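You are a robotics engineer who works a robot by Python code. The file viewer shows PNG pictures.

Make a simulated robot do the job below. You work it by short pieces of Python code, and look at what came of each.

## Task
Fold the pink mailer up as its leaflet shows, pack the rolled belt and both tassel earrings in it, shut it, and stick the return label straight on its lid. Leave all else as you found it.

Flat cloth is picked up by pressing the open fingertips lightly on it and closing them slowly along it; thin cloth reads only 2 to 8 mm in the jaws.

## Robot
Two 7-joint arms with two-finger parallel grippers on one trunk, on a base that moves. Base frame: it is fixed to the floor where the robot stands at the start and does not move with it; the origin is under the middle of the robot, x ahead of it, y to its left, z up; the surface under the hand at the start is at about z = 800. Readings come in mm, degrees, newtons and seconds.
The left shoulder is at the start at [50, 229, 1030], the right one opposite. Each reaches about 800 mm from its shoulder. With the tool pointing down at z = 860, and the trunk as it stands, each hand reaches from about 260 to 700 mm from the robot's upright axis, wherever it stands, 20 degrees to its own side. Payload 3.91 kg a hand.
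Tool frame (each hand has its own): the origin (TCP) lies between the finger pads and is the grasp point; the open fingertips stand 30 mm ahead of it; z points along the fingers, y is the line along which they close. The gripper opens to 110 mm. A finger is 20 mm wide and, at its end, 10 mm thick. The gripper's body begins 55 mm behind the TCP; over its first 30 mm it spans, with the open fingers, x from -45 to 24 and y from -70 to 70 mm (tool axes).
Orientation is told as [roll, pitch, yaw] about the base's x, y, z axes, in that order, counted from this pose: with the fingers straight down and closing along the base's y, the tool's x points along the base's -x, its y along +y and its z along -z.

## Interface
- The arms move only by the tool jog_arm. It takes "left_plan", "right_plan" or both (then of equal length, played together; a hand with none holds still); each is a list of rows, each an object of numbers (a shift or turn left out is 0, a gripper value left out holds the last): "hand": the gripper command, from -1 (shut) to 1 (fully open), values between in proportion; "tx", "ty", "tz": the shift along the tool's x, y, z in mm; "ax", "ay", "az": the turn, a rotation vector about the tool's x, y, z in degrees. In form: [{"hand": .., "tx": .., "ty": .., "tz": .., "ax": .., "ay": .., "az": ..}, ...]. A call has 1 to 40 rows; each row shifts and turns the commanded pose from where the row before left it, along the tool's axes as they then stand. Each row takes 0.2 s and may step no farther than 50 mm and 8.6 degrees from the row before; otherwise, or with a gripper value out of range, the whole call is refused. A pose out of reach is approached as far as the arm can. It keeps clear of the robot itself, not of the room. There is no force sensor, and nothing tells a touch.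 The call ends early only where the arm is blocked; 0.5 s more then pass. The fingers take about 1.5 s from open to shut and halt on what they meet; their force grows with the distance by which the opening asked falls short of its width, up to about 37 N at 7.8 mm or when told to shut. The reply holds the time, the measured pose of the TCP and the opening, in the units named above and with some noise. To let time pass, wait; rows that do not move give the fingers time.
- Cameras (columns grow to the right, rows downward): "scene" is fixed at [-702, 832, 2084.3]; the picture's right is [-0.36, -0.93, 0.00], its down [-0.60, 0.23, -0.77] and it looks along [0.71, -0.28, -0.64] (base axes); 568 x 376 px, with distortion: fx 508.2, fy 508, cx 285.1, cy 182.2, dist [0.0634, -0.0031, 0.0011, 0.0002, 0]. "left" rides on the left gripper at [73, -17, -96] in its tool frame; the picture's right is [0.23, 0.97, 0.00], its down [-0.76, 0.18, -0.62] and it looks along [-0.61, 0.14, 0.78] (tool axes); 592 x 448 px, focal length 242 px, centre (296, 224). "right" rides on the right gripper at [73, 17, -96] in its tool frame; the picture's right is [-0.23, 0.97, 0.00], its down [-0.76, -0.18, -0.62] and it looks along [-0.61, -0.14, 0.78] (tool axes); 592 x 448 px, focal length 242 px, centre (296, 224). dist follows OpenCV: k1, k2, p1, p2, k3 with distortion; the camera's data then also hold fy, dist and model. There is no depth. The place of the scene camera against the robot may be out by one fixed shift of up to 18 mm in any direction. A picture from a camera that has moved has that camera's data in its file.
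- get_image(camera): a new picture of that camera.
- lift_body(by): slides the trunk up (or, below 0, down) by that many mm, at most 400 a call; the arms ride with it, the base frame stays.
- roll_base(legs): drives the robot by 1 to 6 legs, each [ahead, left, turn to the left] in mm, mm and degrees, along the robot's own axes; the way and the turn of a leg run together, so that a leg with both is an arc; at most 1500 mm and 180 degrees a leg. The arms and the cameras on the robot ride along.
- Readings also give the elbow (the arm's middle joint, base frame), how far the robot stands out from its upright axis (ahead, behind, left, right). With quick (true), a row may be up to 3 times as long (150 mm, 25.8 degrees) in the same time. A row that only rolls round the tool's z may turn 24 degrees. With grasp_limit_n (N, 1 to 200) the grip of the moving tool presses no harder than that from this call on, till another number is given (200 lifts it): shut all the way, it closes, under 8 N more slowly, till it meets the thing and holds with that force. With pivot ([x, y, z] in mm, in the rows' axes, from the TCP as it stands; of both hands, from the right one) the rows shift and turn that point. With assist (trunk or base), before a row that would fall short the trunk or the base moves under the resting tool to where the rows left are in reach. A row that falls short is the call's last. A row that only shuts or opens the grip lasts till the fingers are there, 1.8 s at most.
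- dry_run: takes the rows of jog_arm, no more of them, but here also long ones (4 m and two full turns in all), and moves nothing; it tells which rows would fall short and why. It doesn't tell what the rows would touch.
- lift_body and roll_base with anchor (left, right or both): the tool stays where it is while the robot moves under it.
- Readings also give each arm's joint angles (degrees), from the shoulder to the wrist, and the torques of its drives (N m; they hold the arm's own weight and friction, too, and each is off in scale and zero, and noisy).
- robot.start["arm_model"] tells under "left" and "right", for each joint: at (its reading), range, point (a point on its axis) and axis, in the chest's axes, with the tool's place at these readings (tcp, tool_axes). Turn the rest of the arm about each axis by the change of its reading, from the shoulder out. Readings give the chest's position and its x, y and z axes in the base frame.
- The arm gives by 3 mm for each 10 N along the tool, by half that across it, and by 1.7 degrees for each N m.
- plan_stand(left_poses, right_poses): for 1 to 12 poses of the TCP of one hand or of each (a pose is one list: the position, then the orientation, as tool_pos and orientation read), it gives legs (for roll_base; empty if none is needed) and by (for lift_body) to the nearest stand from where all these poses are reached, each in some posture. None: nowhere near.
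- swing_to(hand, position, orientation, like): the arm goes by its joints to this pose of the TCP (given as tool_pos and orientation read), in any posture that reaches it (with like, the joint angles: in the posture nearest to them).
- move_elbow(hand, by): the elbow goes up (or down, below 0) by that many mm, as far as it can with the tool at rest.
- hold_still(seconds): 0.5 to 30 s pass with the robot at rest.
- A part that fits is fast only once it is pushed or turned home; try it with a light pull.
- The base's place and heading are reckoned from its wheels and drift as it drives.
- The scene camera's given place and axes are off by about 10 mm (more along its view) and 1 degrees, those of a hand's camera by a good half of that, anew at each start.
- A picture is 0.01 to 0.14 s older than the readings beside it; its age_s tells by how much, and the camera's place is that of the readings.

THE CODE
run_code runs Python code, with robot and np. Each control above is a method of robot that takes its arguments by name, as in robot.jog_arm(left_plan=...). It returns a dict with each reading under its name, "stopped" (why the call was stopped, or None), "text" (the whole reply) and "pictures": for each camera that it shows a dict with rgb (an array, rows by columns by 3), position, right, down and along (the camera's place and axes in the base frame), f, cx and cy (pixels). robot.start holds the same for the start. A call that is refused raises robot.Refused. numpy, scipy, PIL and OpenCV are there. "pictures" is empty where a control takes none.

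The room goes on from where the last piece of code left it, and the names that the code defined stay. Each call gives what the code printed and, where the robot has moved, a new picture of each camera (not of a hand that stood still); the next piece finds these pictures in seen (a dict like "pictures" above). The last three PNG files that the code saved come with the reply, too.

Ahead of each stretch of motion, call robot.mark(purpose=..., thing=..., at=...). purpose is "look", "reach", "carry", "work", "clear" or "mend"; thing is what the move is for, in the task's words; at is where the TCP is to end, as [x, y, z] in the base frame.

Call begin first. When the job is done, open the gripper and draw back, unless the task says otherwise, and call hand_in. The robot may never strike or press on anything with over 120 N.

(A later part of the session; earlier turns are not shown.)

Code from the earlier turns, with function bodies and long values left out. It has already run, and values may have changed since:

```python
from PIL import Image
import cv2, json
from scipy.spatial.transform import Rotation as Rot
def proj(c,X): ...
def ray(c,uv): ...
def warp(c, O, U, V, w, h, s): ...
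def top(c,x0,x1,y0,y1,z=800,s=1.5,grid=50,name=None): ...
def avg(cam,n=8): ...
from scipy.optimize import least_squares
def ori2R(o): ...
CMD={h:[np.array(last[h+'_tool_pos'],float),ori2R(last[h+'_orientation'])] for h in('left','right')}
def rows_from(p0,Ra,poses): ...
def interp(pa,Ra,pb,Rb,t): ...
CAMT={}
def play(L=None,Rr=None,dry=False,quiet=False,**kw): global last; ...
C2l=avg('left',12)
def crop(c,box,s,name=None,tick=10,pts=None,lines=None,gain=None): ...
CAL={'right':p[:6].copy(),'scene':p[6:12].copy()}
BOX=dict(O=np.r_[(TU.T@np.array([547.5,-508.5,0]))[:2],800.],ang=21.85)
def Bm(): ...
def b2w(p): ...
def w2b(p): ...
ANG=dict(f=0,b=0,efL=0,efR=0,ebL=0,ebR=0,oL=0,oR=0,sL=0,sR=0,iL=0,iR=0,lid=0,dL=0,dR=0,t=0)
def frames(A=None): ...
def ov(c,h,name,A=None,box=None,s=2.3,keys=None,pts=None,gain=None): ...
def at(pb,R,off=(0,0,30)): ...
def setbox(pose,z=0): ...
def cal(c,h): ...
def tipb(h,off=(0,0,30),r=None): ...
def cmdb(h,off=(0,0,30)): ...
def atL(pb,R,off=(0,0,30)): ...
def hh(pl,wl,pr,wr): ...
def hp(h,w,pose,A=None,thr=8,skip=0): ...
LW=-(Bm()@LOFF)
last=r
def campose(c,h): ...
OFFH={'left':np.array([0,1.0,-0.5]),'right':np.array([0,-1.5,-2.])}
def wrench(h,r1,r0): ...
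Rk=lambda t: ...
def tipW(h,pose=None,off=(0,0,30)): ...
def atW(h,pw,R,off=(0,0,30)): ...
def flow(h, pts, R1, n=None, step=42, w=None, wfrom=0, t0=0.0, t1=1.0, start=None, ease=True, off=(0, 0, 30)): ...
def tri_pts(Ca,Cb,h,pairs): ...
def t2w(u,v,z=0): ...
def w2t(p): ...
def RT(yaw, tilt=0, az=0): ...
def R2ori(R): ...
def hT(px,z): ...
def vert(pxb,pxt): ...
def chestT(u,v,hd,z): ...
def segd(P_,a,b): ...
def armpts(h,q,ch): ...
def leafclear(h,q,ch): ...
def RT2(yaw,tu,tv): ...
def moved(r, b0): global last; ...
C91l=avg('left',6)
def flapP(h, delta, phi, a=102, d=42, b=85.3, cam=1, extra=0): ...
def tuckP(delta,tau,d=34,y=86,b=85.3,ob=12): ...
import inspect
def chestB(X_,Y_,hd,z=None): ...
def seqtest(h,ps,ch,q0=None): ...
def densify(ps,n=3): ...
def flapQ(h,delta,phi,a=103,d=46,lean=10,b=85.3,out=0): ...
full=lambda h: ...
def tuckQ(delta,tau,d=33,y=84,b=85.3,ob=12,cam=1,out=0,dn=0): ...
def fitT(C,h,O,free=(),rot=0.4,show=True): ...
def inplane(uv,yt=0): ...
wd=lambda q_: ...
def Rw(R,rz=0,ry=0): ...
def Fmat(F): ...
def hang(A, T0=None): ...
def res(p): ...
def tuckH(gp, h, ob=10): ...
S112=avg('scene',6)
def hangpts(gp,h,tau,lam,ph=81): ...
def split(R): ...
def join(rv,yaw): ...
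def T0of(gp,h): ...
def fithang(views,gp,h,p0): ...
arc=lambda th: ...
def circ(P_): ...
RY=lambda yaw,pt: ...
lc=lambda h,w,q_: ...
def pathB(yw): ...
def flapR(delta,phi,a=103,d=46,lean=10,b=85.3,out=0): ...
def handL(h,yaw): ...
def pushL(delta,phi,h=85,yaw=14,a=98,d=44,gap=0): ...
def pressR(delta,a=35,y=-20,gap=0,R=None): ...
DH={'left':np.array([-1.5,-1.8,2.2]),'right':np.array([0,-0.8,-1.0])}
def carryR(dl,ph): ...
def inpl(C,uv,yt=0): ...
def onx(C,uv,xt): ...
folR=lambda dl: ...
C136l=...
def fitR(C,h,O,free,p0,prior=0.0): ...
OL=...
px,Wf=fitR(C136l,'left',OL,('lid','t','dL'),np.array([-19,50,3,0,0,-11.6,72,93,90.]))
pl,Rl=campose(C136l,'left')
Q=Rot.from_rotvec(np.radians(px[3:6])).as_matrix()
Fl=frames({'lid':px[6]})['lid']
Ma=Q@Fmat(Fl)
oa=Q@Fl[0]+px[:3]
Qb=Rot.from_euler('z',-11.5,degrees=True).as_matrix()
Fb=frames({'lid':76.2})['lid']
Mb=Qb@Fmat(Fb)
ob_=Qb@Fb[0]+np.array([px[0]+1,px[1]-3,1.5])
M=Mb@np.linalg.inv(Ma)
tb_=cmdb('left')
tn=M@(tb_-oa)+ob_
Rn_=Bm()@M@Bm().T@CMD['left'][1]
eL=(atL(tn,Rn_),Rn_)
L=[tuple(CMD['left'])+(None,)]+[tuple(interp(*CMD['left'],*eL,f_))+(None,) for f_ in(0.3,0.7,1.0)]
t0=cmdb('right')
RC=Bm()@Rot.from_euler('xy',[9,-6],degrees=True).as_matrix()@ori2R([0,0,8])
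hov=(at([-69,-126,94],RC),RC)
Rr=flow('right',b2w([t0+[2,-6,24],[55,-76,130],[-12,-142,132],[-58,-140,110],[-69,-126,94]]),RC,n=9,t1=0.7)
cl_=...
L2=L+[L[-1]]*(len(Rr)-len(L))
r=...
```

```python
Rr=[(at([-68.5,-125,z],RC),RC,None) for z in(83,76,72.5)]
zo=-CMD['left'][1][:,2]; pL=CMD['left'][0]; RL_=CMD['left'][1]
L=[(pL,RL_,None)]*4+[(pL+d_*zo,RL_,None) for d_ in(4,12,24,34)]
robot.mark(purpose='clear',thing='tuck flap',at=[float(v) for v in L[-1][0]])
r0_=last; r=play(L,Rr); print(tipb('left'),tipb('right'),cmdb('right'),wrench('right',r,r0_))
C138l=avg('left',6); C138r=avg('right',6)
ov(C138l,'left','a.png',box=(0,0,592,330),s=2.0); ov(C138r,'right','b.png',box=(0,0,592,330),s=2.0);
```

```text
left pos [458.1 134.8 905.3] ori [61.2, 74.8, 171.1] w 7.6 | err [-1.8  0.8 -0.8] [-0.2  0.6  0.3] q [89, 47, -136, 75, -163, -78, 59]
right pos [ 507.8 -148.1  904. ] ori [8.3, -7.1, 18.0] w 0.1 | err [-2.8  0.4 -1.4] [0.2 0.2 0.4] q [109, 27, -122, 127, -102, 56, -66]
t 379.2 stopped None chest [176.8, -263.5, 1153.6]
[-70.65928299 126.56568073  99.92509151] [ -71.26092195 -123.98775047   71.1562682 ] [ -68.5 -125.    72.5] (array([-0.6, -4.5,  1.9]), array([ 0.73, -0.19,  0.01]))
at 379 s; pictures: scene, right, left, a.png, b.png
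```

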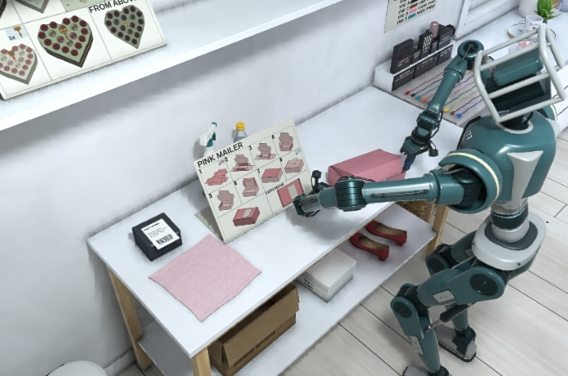

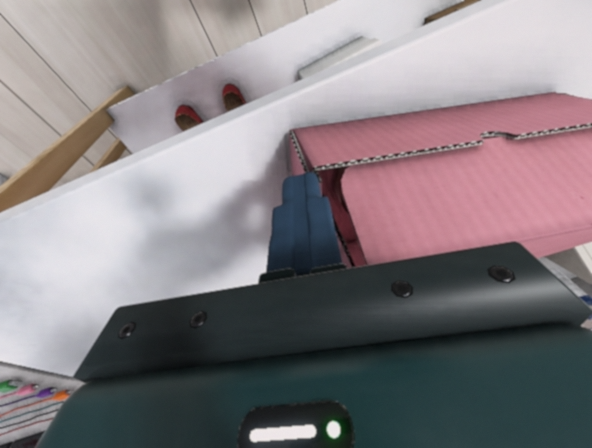

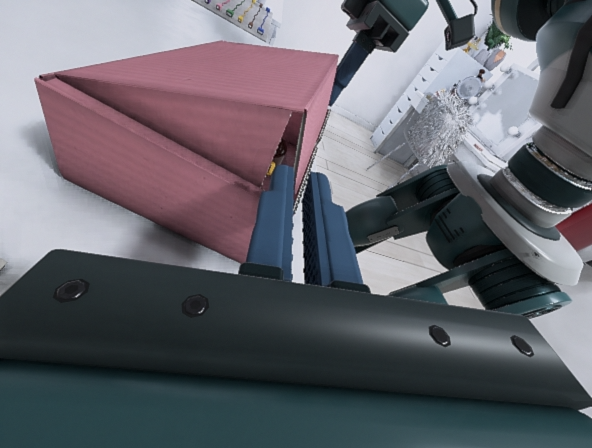

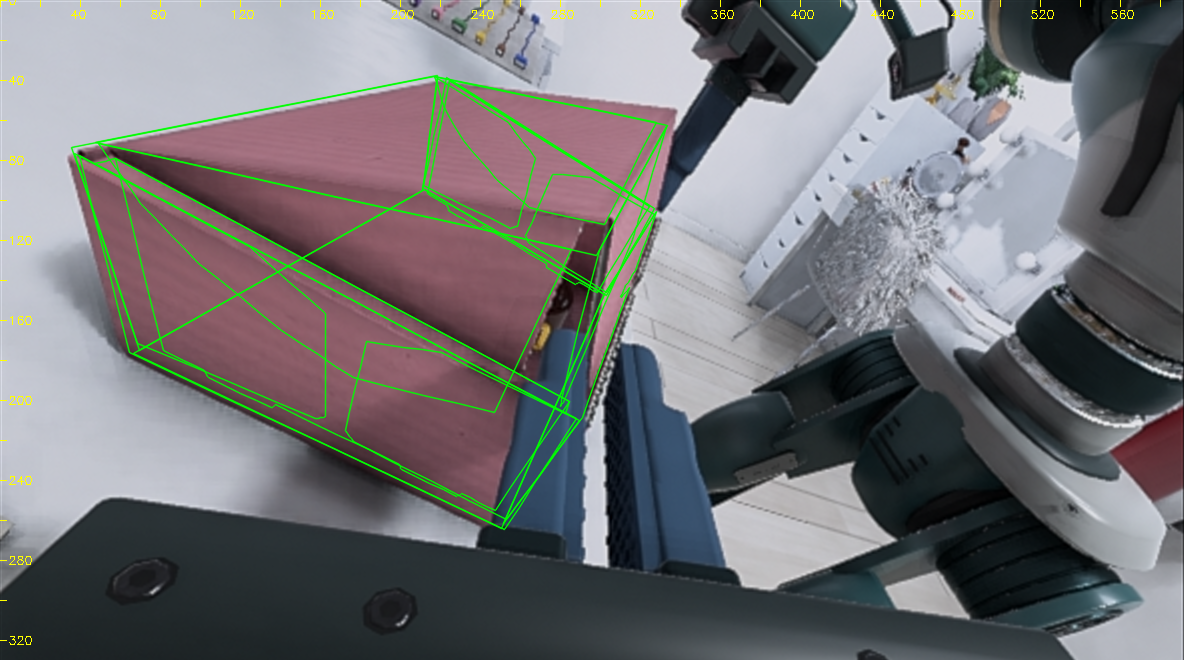

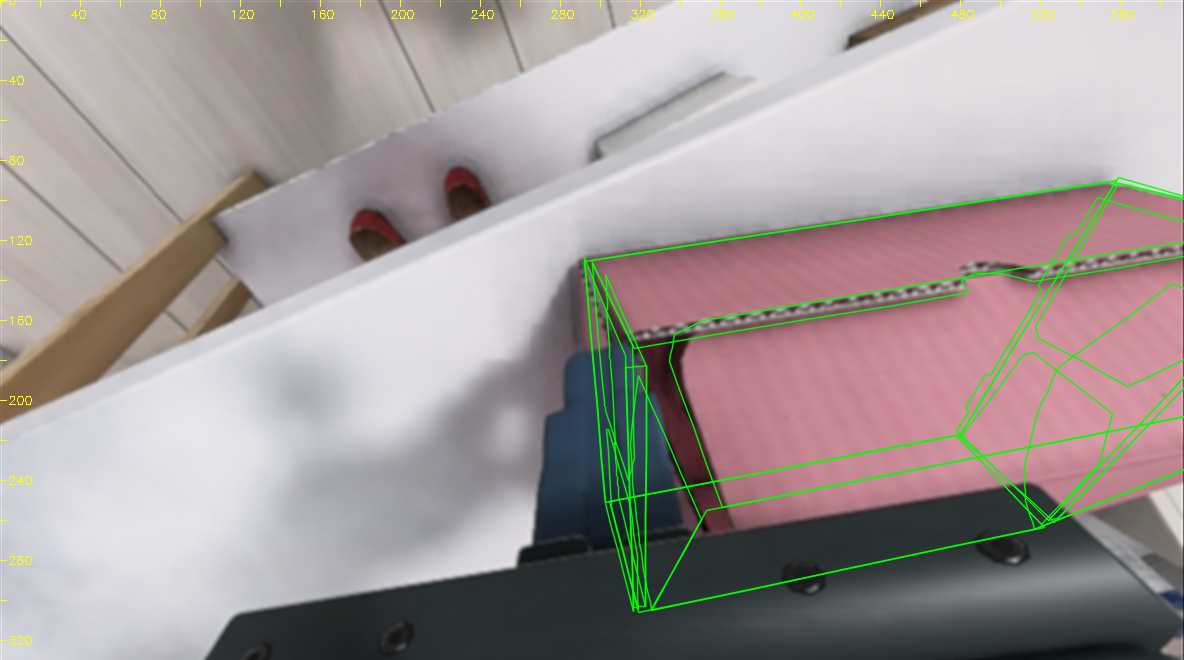

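```python
ANG.update(lid=70.7,f=86.5); setbox([-1,-0.5,0]); DH['right']=np.array([1.5,0,0])
RPz=RY(12,0); t0=cmdb('right')
P66=lambda dl,gap=0:pressR(dl,a=122,y=-8,gap=gap,R=RPz)
Rr=[(at(t0+[-2,-5,18],RC),RC,None)]
Rr+=flow('right',[b2w([-66,-130,128]),b2w([-44,-90,152]),b2w([-22,-35,148]),tipW('right',P66(66,7))],RPz,start=Rr[-1][:2],n=6,t0=0.25,t1=0.9,ease=False)
for q_ in Rr: print(w2b(tipW('right',q_[:2])).round(),hp('right',0,q_[:2],thr=22),hh(CMD['left'],8,q_,0)[0])
Rr+=[P66(d_)+(None,) for d_ in(66.5,70,75,80,85,88)]
rr=play(None,Rr,dry=True)
if 'every row' in rr[0]['text']:
    robot.mark(purpose='work',thing='lid',at=[float(v) for v in P66(92.5)[0]])
    r0_=last; r=play(None,Rr); print(tipb('right'),cmdb('right')); ANG.update(lid=92,t=84)
    C139l=avg('left',6); C139r=avg('right',6)
    ov(C139l,'left','a.png',box=(0,0,592,330),s=2.0); ov(C139r,'right','b.png',box=(0,0,592,330),s=2.0)
```

```text
[ -70. -130.   90.] {'f': (19.6, 0), 'lid': (17.0, 1), 't': (14.8, 0), 'efR': (21.3, 0), 'oR': (18.0, 0), 'sR': (18.3, 0), 'iR': (20.3, 0), 'dR': (13.7, 0)} 220.6
[ -68. -132.  121.] {'lid': (14.5, 0), 't': (15.9, 0), 'dR': (15.8, 0)} 234.6
[ -57. -115.  144.] {'lid': (12.2, 0), 't': (13.2, 0), 'dR': (16.3, 0)} 229.2
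[-43. -88. 152.] {'lid': (18.4, 2), 't': (19.2, 2)} 207.7
[-31. -60. 154.] {} 183.0
[-21. -32. 146.] {'lid': (21.0, 0)} 156.7
[-16.  -6. 129.] {'lid': (7.6, 0)} 130.3
right every row is in reach
left pos [458.  134.4 905.4] ori [61.1, 74.7, 171.1] w 7.6 | err [-1.9  0.4 -0.7] [-0.1  0.7  0.4] q [89, 47, -136, 75, -163, -78, 59]
right pos [526.1 -19.  912.1] ori [0.3, 0.0, 22.0] w 0.1 | err [-3.5  1.4  1. ] [0.3 0.1 0.3] q [103, 5, -115, 90, -76, 67, -92]
t 382.1 stopped None chest [176.5, -263.6, 1153.2]
[-33.52621257  -3.97321926  78.71482074] [-30.26011268  -6.12879478  77.7151163 ]
at 382 s; pictures: scene, right, a.png, b.png
```

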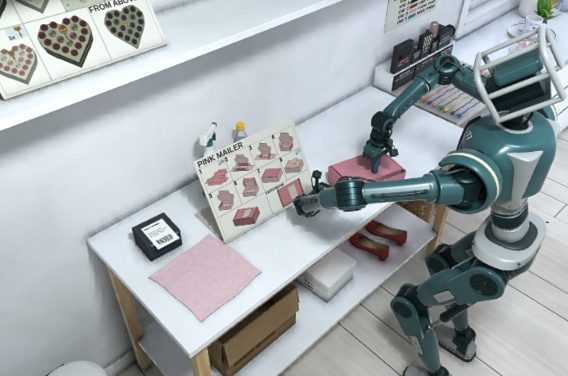

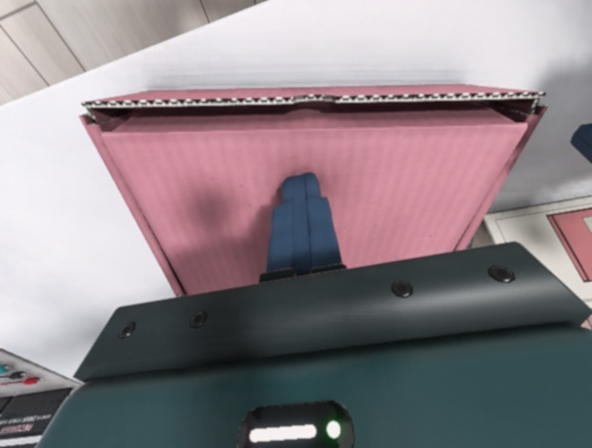

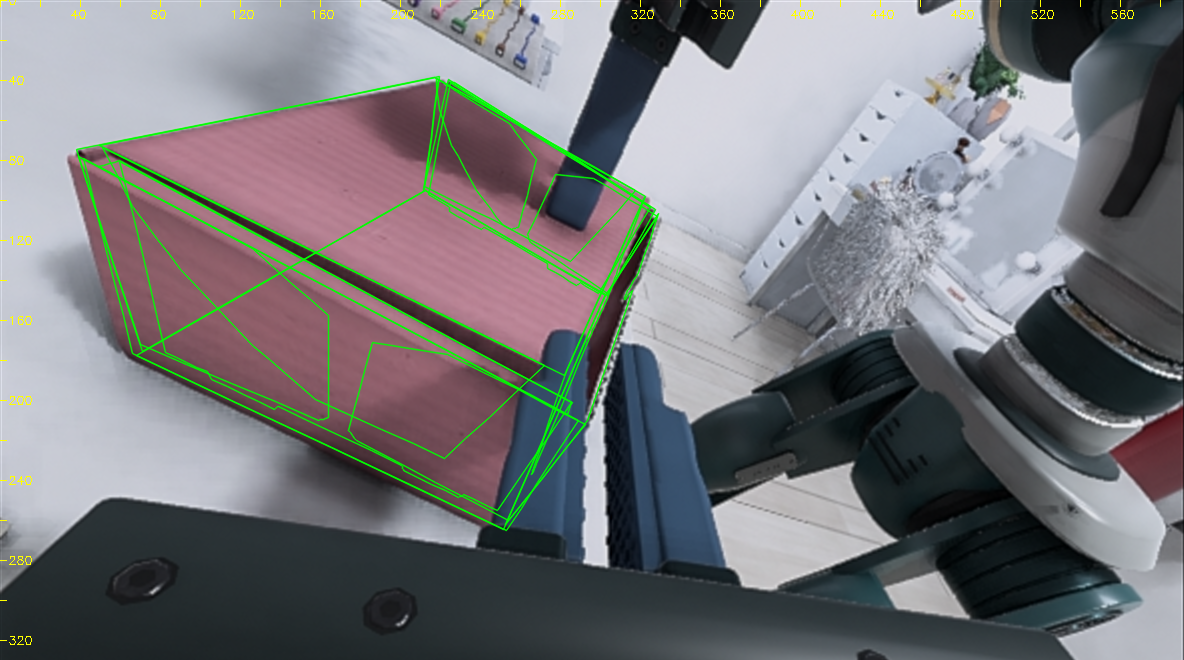

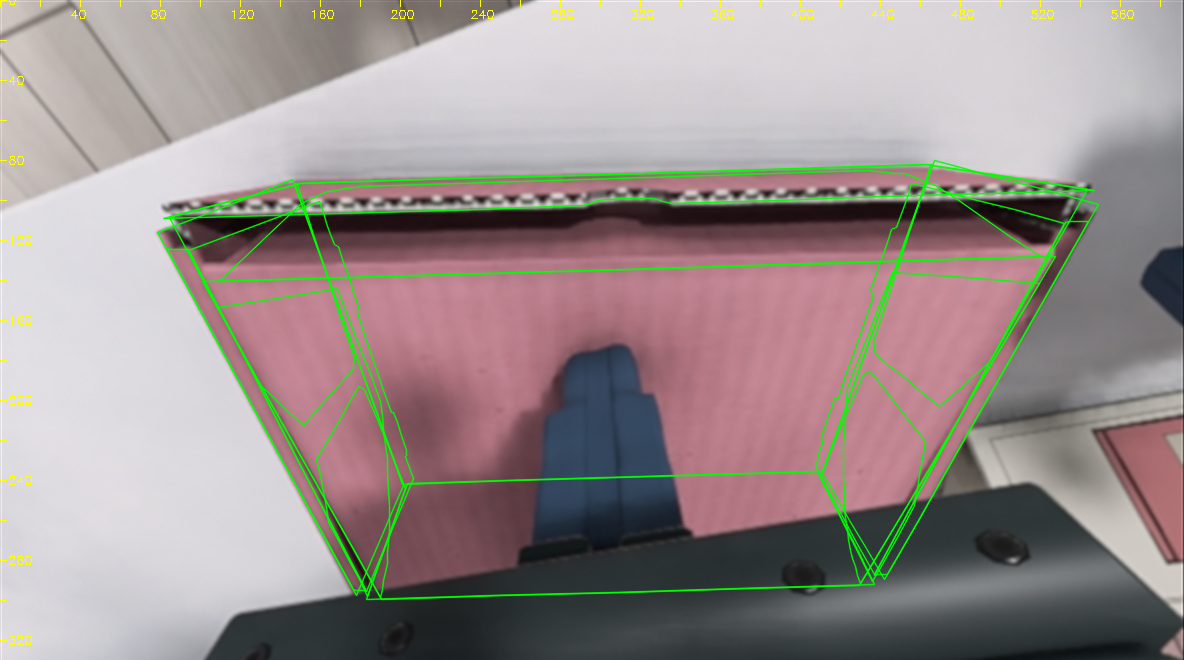

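```python
t0=cmdb('right')
Rr=[(at([t0[0],t0[1],z],RPz),RPz,None) for z in(73,69,66.5)]
r=play(None,Rr); print(tipb('right'),cmdb('right'),wrench('right',r,r0_)); ANG.update(lid=96.5,t=80)
C140l=avg('left',6); C140r=avg('right',6)
crop(C140l,(20,20,350,280),3.5,'a.png',gain=1.3); crop(C140r,(60,60,570,310),2.3,'b.png',gain=1.3);
```

```text
left pos [458.  134.3 905.7] ori [61.1, 74.7, 171.0] w 7.6 | err [-1.9  0.3 -0.4] [-0.1  0.7  0.3] q [89, 47, -136, 75, -163, -78, 59]
right pos [526.  -20.  902.6] ori [0.3, -0.3, 21.8] w 0.1 | err [-3.6  0.4  2.7] [ 0.4 -0.2  0.1] q [102, 5, -115, 90, -77, 66, -92]
t 382.9 stopped None chest [176.4, -263.9, 1153.2]
[-33.63901961  -4.90904736  69.21523197] [-30.26011268  -6.12879478  66.5       ] (array([ 3. ,  4.5, -3.5]), array([-0.65,  0.58, -0.04]))
at 383 s; pictures: scene, right, a.png, b.png
```

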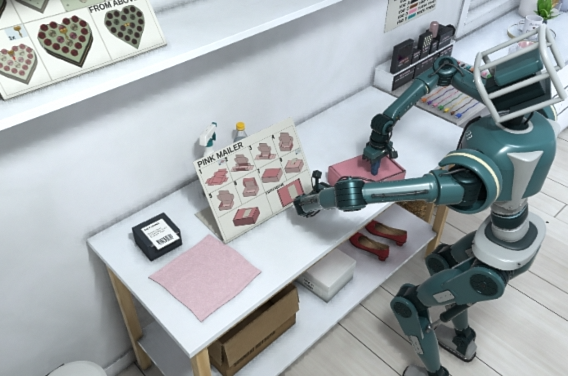

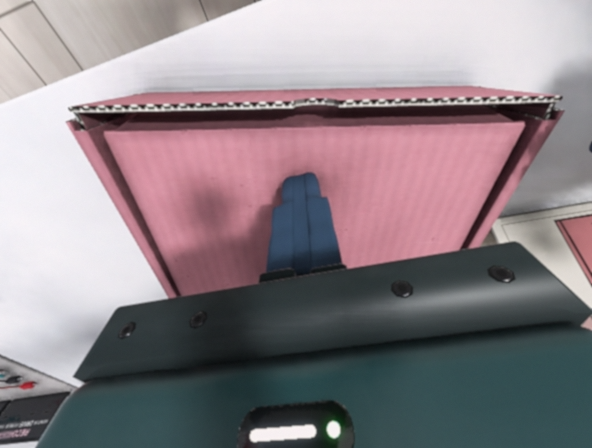

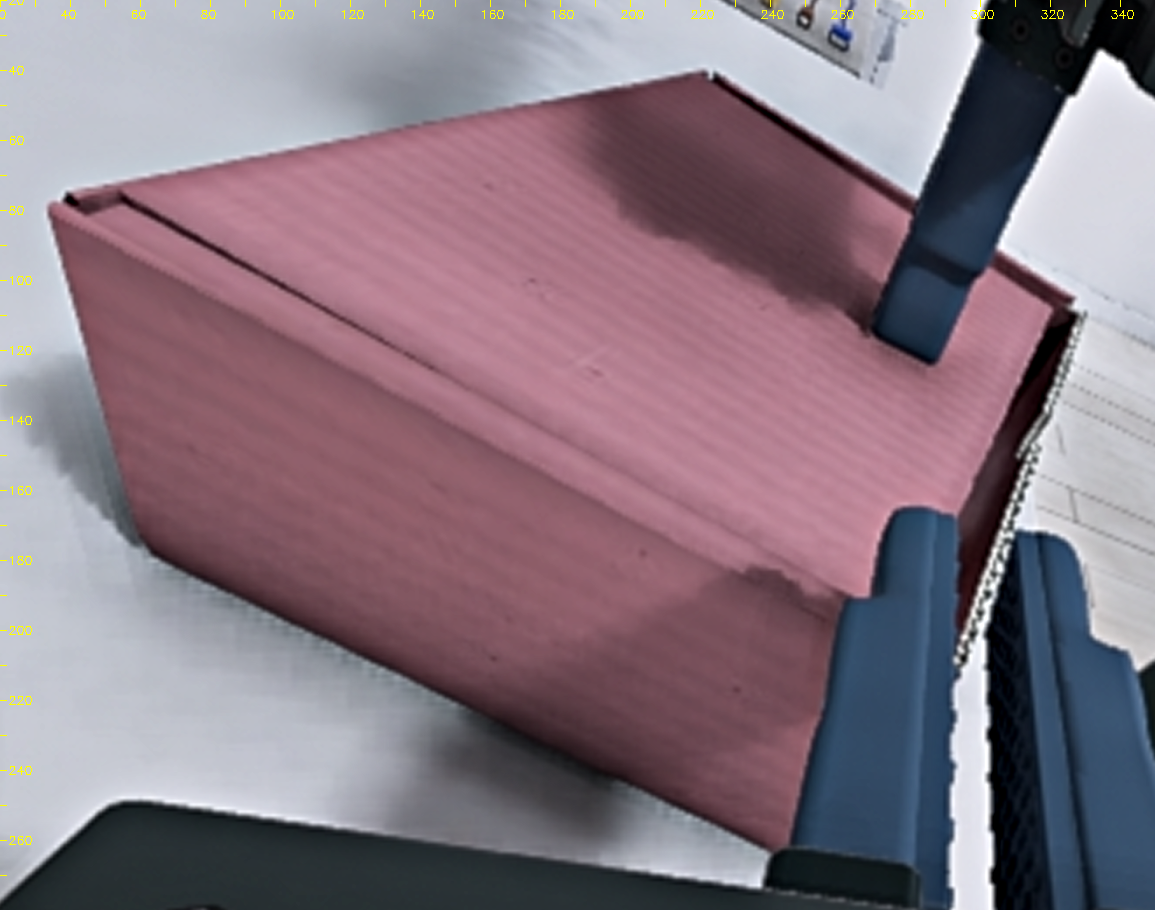

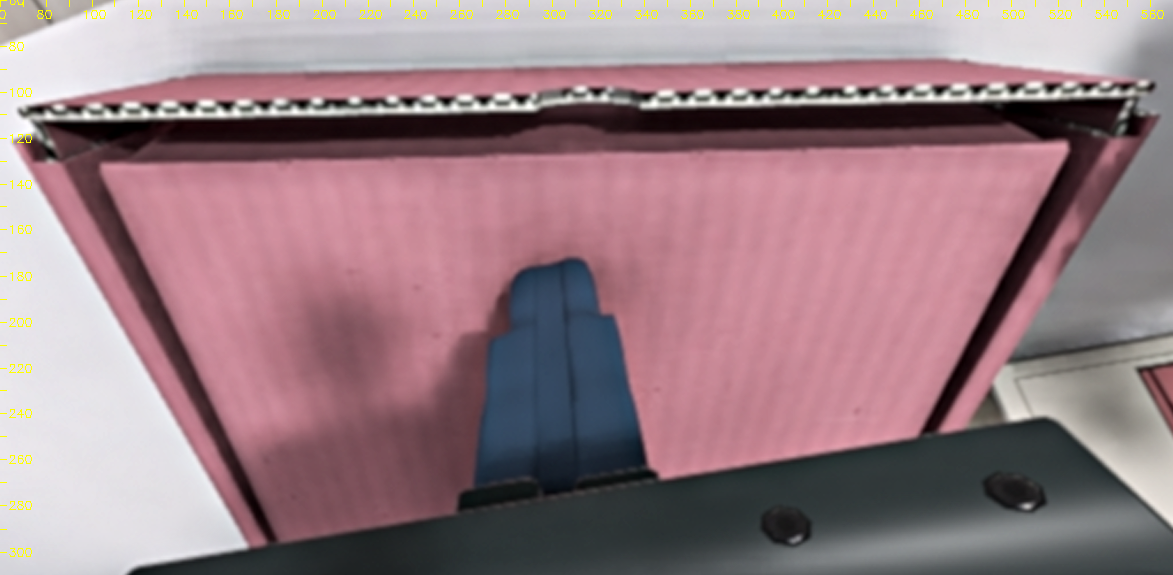

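```python
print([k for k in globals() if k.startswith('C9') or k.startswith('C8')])
crop(C91l,(0,0,592,330),2,'a.png')
S140=avg('scene',12); crop(S140,(115,195,205,275),11,'b.png',gain=1.5)
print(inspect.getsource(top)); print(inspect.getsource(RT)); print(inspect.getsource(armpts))
```

```text
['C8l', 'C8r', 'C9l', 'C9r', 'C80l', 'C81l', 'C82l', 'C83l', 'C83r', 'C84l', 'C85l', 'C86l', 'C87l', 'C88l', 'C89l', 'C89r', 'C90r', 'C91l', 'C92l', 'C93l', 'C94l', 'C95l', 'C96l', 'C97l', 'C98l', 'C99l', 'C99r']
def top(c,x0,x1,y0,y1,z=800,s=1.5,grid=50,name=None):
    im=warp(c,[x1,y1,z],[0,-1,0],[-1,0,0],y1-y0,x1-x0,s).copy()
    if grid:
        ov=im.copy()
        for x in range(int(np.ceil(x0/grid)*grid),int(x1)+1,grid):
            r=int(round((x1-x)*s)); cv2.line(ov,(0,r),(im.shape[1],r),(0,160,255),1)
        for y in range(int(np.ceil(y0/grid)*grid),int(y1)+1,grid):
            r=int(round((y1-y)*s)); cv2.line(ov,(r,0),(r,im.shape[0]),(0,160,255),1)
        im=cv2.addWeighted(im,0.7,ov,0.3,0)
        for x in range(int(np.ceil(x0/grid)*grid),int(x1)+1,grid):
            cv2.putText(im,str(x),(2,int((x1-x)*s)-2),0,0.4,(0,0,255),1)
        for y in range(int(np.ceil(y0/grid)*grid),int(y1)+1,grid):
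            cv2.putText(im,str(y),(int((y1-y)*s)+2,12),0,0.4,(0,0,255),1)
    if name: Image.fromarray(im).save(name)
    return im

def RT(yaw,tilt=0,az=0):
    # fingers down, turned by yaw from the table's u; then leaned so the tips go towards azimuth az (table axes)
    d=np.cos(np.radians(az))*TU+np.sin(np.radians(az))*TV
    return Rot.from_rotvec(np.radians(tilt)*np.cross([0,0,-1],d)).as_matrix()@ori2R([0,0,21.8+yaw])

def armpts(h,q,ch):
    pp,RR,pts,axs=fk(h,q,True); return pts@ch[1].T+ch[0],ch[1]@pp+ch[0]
at 383 s; pictures: a.png, b.png
```

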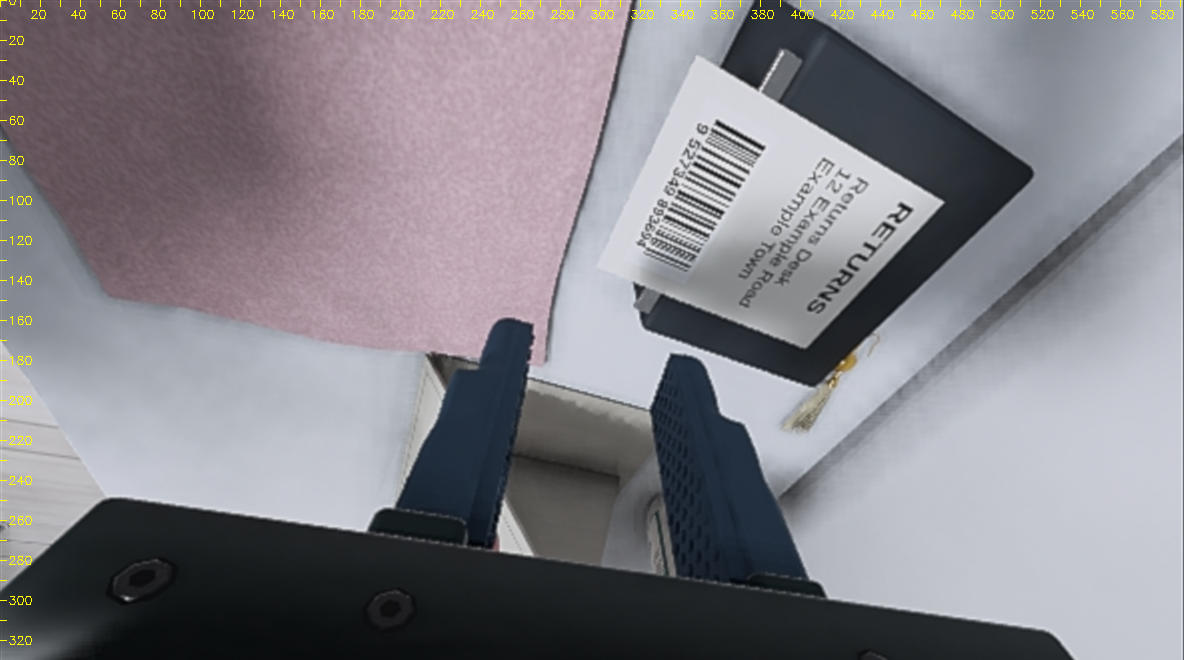

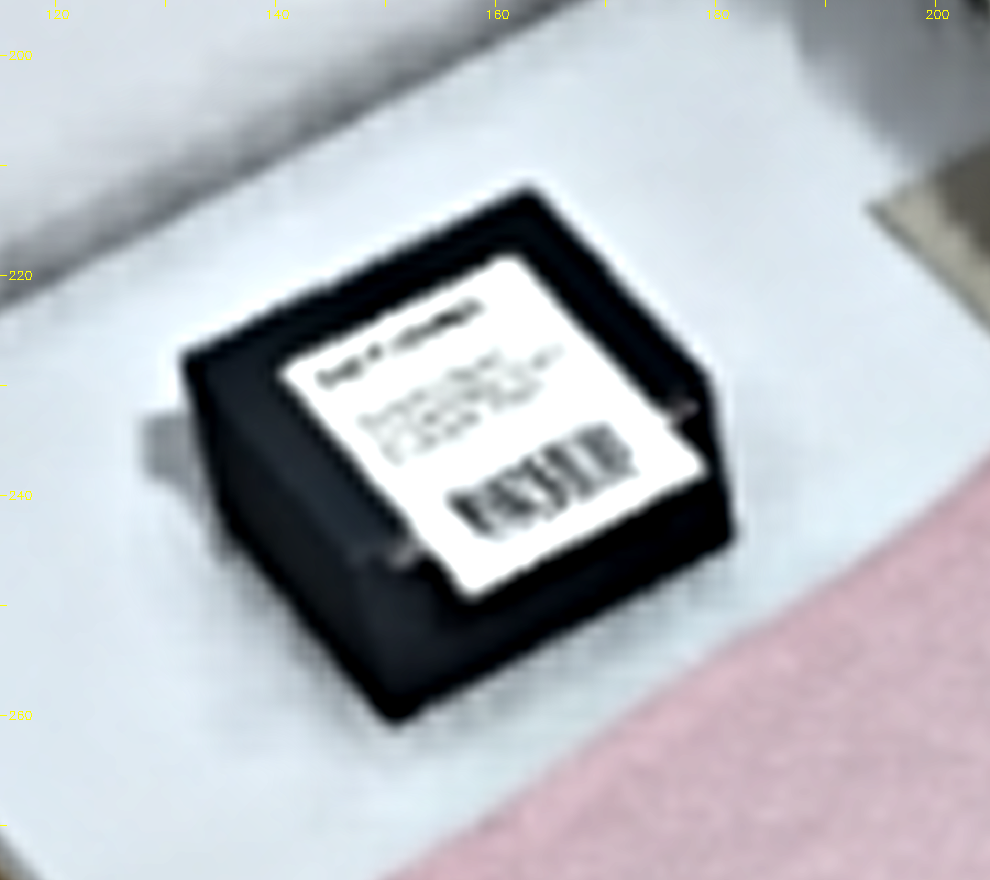

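```python
a_,b_,c_=t2w(625,-61,800.4),t2w(646,359,800.4),t2w(794,353,1062)
ex=(a_-b_)/np.linalg.norm(a_-b_); ey=(b_-c_); ey-=ex*(ey@ex); H_=np.linalg.norm(ey); ey/=H_; nl=np.cross(ex,ey)
ctr=b_+ex*340-ey*50; out=[]
for k,v in list(globals().items()):
    if isinstance(v,dict) and 'rgb' in v and k[0]=='C' and k[-1] in'lr':
        h='left' if k[-1]=='l' else 'right'; c=cal(v,h); d_=ctr-c['position']
        if d_@c['along']>0:
            uv=proj(c,ctr)
            if 20<uv[0]<592 and 10<uv[1]<270: out.append((round(abs(d_@nl)/np.linalg.norm(d_)**3*1e6/(d_@c['along']/np.linalg.norm(d_))**3,1),k,uv.round()))
print(sorted(out,key=lambda t:-t[0])[:10])
cs=cal(S140,'scene'); im=warp(cs,b_+ex*0-ey*H_,ex,ey,425,H_,2.6); Image.fromarray(im).save('a.png')
```

```text
[(np.float64(18.8), 'C132r', array([591., 179.])), (np.float64(18.7), 'C139r', array([560., 266.])), (np.float64(11.0), 'C101l', array([534., 244.])), (np.float64(10.7), 'C137r', array([587., 214.])), (np.float64(7.4), 'C2l', array([389.,  77.])), (np.float64(7.4), 'C3l', array([389.,  77.])), (np.float64(5.7), 'C105l', array([571., 223.])), (np.float64(4.2), 'C127r', array([518., 204.])), (np.float64(2.9), 'C126r', array([473., 205.])), (np.float64(2.1), 'C42r', array([506.,  45.]))]
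at 383 s; pictures: a.png
```

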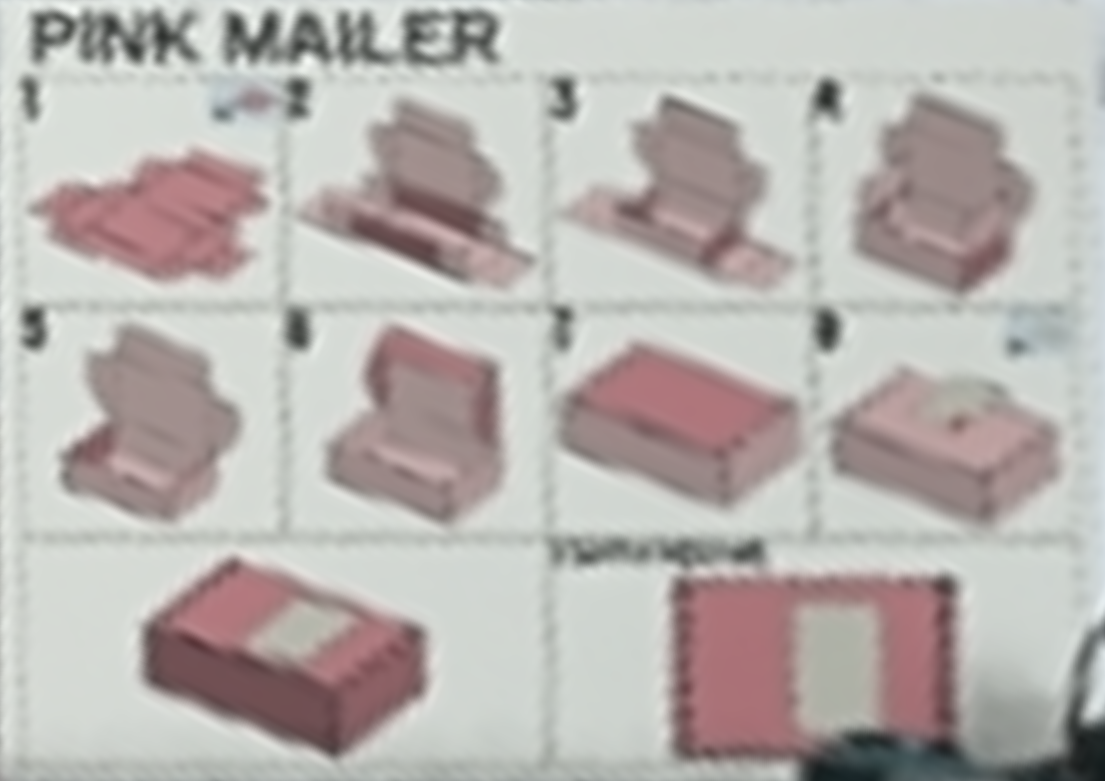

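```python
ims=[]
for k in('C2l','C3l','C101l'):
    c=cal(globals()[k],'left'); ims.append(warp(c,b_+ex*205-ey*110,ex,ey,200,120,5))
Image.fromarray(np.vstack([ims[0],ims[2]])).save('a.png')
im=warp(cal(S112,'scene'),b_+ex*205-ey*110,ex,ey,200,120,5); Image.fromarray(im).save('b.png')
Image.fromarray(warp(cal(C2l,'left'),b_+ex*205-ey*215,ex,ey,220,110,5)).save('c.png')
```

```text
at 383 s; pictures: a.png, b.png, c.png
```

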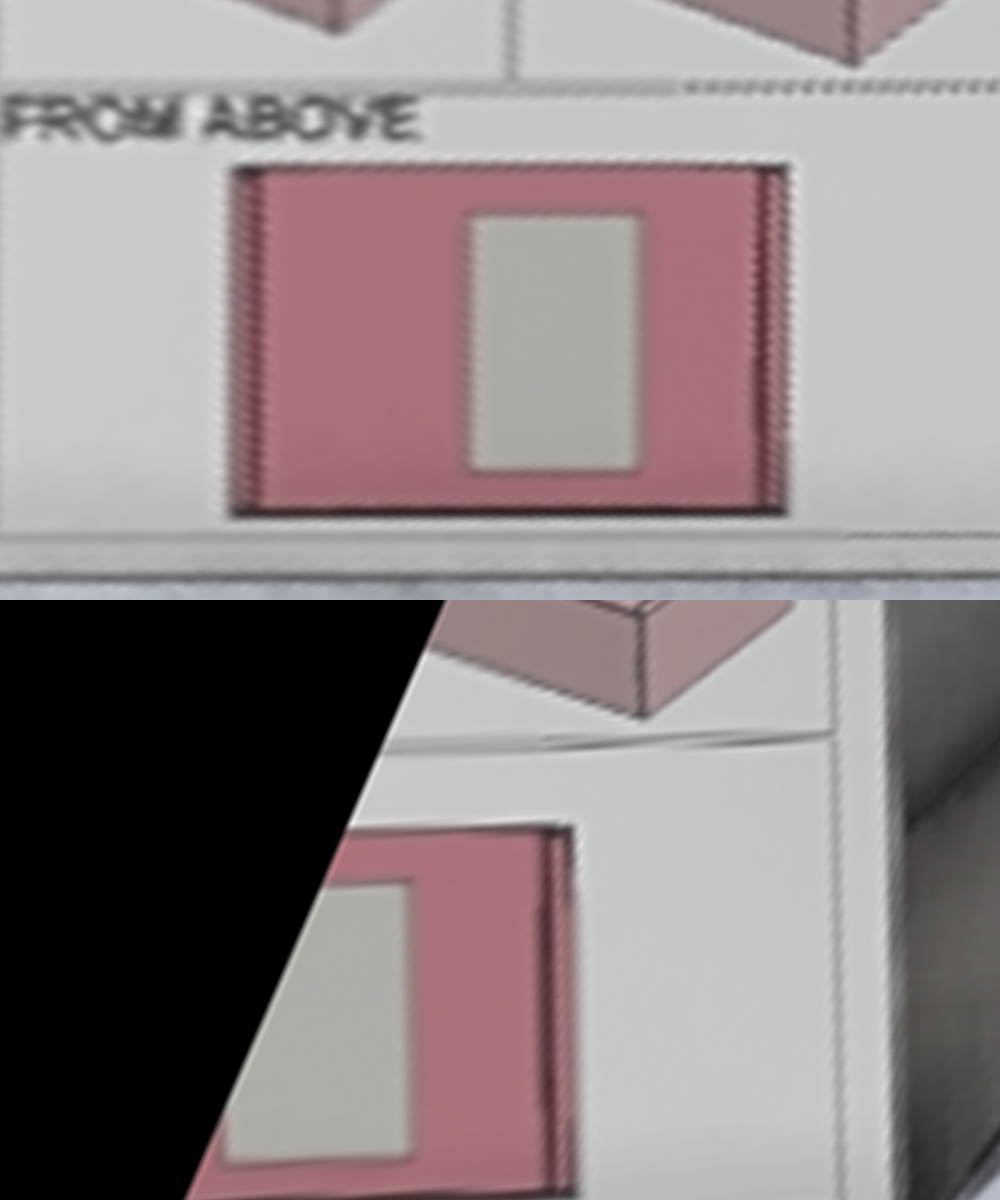

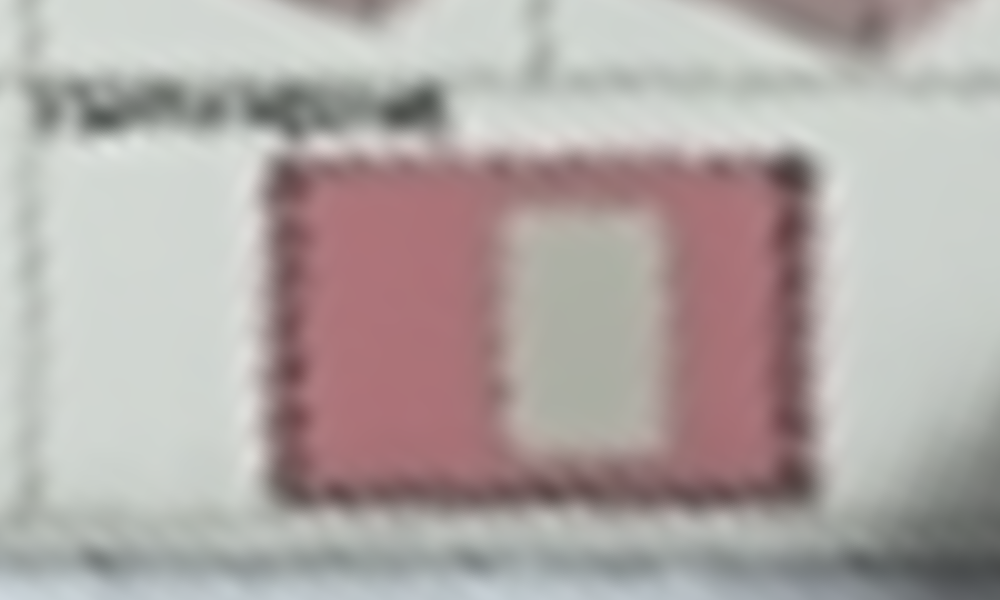

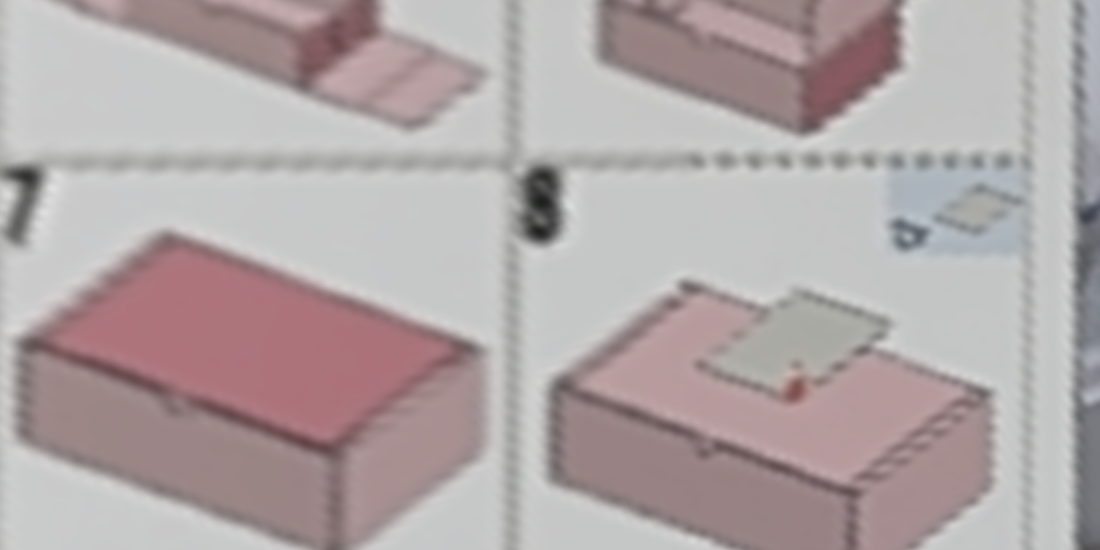

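```python
import inspect
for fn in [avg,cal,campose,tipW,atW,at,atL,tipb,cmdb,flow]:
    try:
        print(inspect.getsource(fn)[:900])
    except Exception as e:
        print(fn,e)
print(CAL); print(CAMT if 'CAMT' in globals() else None); print(OFFH, BOX, ANG)
S92=avg('scene'); Image.fromarray(cv2.resize(S92['rgb'],None,fx=2.4,fy=2.4,interpolation=cv2.INTER_CUBIC)).save('s92.png')
```

```text
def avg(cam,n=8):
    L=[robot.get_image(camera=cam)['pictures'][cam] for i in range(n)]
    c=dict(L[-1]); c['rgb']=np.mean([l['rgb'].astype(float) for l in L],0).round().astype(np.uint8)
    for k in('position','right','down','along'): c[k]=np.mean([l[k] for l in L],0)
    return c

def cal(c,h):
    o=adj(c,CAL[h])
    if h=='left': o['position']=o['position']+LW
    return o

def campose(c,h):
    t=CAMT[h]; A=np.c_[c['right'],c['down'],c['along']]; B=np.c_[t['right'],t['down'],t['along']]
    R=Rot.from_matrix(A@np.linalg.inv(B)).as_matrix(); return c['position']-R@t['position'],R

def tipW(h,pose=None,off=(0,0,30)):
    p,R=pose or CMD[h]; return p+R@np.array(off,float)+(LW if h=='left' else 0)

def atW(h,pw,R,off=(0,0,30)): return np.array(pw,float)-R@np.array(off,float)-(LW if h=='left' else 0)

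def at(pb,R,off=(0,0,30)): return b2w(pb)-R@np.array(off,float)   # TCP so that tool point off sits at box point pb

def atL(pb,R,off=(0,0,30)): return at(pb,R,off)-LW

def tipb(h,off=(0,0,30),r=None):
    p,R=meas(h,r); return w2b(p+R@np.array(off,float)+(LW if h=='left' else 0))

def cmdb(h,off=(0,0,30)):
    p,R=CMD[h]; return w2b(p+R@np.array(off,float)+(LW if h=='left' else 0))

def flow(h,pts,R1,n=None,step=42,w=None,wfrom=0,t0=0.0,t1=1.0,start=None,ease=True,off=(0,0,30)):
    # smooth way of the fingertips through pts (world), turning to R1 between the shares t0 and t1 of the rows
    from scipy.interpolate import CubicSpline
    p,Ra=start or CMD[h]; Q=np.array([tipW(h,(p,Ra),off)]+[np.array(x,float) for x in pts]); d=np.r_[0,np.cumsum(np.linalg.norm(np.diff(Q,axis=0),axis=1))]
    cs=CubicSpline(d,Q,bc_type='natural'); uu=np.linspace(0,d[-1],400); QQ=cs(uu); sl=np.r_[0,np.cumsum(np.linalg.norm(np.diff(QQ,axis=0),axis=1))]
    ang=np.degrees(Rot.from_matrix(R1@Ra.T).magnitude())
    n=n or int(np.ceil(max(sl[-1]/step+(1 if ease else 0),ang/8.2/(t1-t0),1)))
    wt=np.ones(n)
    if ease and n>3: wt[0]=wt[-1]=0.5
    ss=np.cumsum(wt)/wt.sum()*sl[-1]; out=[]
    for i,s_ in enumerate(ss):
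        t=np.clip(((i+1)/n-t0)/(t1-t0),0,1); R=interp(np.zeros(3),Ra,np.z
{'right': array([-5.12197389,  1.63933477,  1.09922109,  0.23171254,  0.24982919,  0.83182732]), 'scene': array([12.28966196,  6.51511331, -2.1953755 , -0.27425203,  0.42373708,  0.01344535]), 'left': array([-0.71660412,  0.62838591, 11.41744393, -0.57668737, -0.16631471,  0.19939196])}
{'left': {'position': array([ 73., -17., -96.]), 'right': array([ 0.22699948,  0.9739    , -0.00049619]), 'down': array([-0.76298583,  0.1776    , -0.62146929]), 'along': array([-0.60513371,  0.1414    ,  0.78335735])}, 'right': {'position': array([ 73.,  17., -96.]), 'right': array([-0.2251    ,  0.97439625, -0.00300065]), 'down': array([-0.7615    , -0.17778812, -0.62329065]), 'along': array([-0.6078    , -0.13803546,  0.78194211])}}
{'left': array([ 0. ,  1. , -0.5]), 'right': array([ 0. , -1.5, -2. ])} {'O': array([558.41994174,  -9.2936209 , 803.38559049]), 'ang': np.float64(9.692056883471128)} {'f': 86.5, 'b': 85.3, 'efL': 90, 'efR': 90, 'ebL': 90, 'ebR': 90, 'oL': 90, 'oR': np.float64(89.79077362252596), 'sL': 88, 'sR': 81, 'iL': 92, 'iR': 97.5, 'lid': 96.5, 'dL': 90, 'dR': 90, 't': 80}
at 383 s; pictures: s92.png
```

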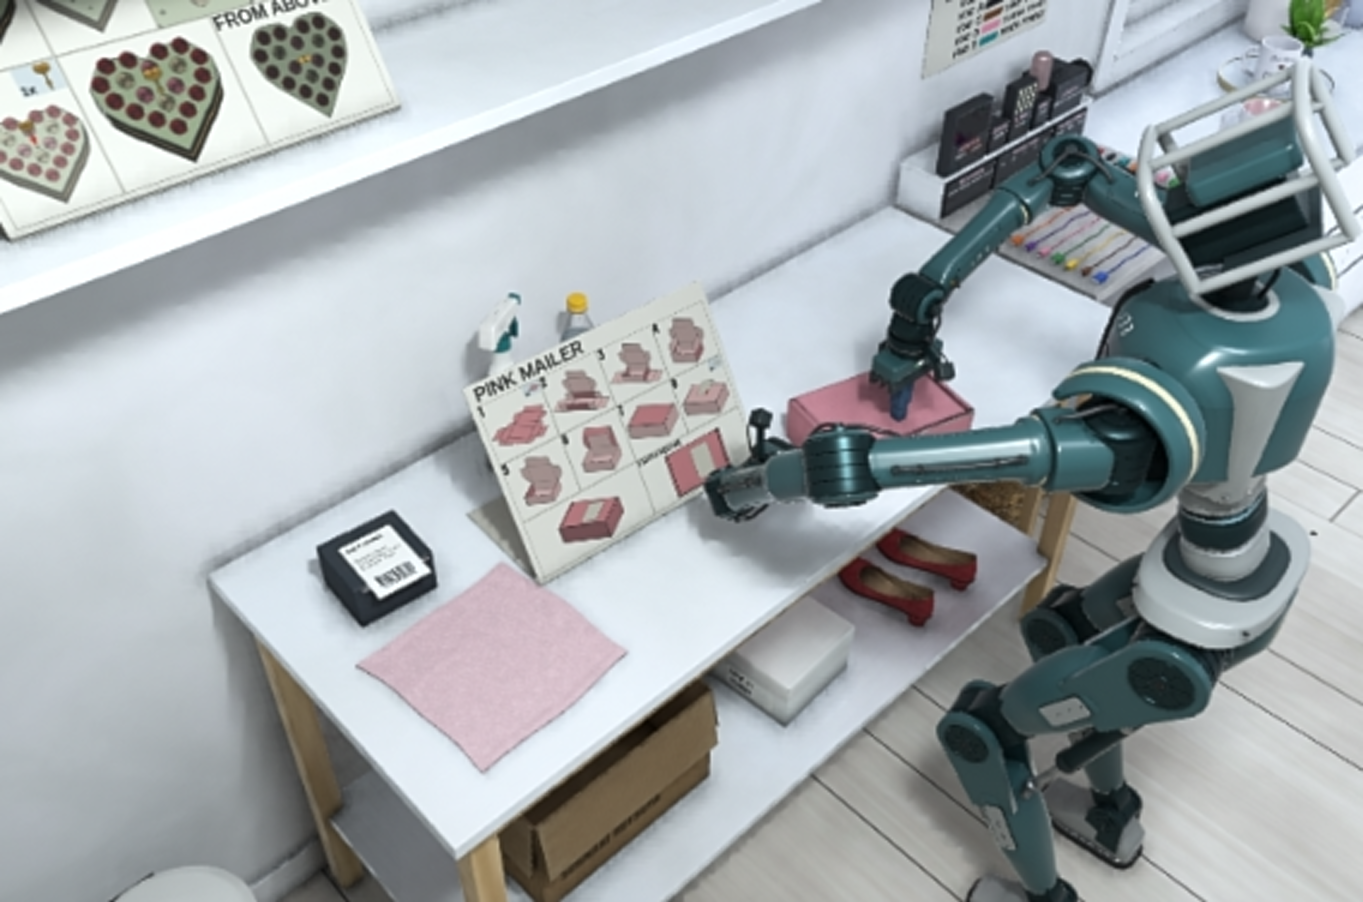

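```python
names=[k for k,v in globals().items() if isinstance(v,dict) and 'rgb' in v]
S141=avg('scene',24)
crop(S141,(120,200,200,275),11,'a.png',tick=5)
crop(C91l,(240,0,540,220),4,'b.png',tick=10)
# which stored left pictures see the dispenser
Xd=t2w(760,522,871)
for k in names:
    c_=globals()[k]
    if k.endswith('l') and k.startswith('C') and k[1].isdigit():
        uv=proj(c_,Xd); d=np.linalg.norm(c_['position']-Xd)
        if 0<uv[0]<592 and 0<uv[1]<448 and d<600: print(k,uv.round(),round(d),w2t(c_['position']).round())
```

```text
C89l [292. 288.] 367 [ 464.  522. 1089.]
C91l [366. 143.] 242 [ 646.  607. 1067.]
at 383 s; pictures: a.png, b.png
```

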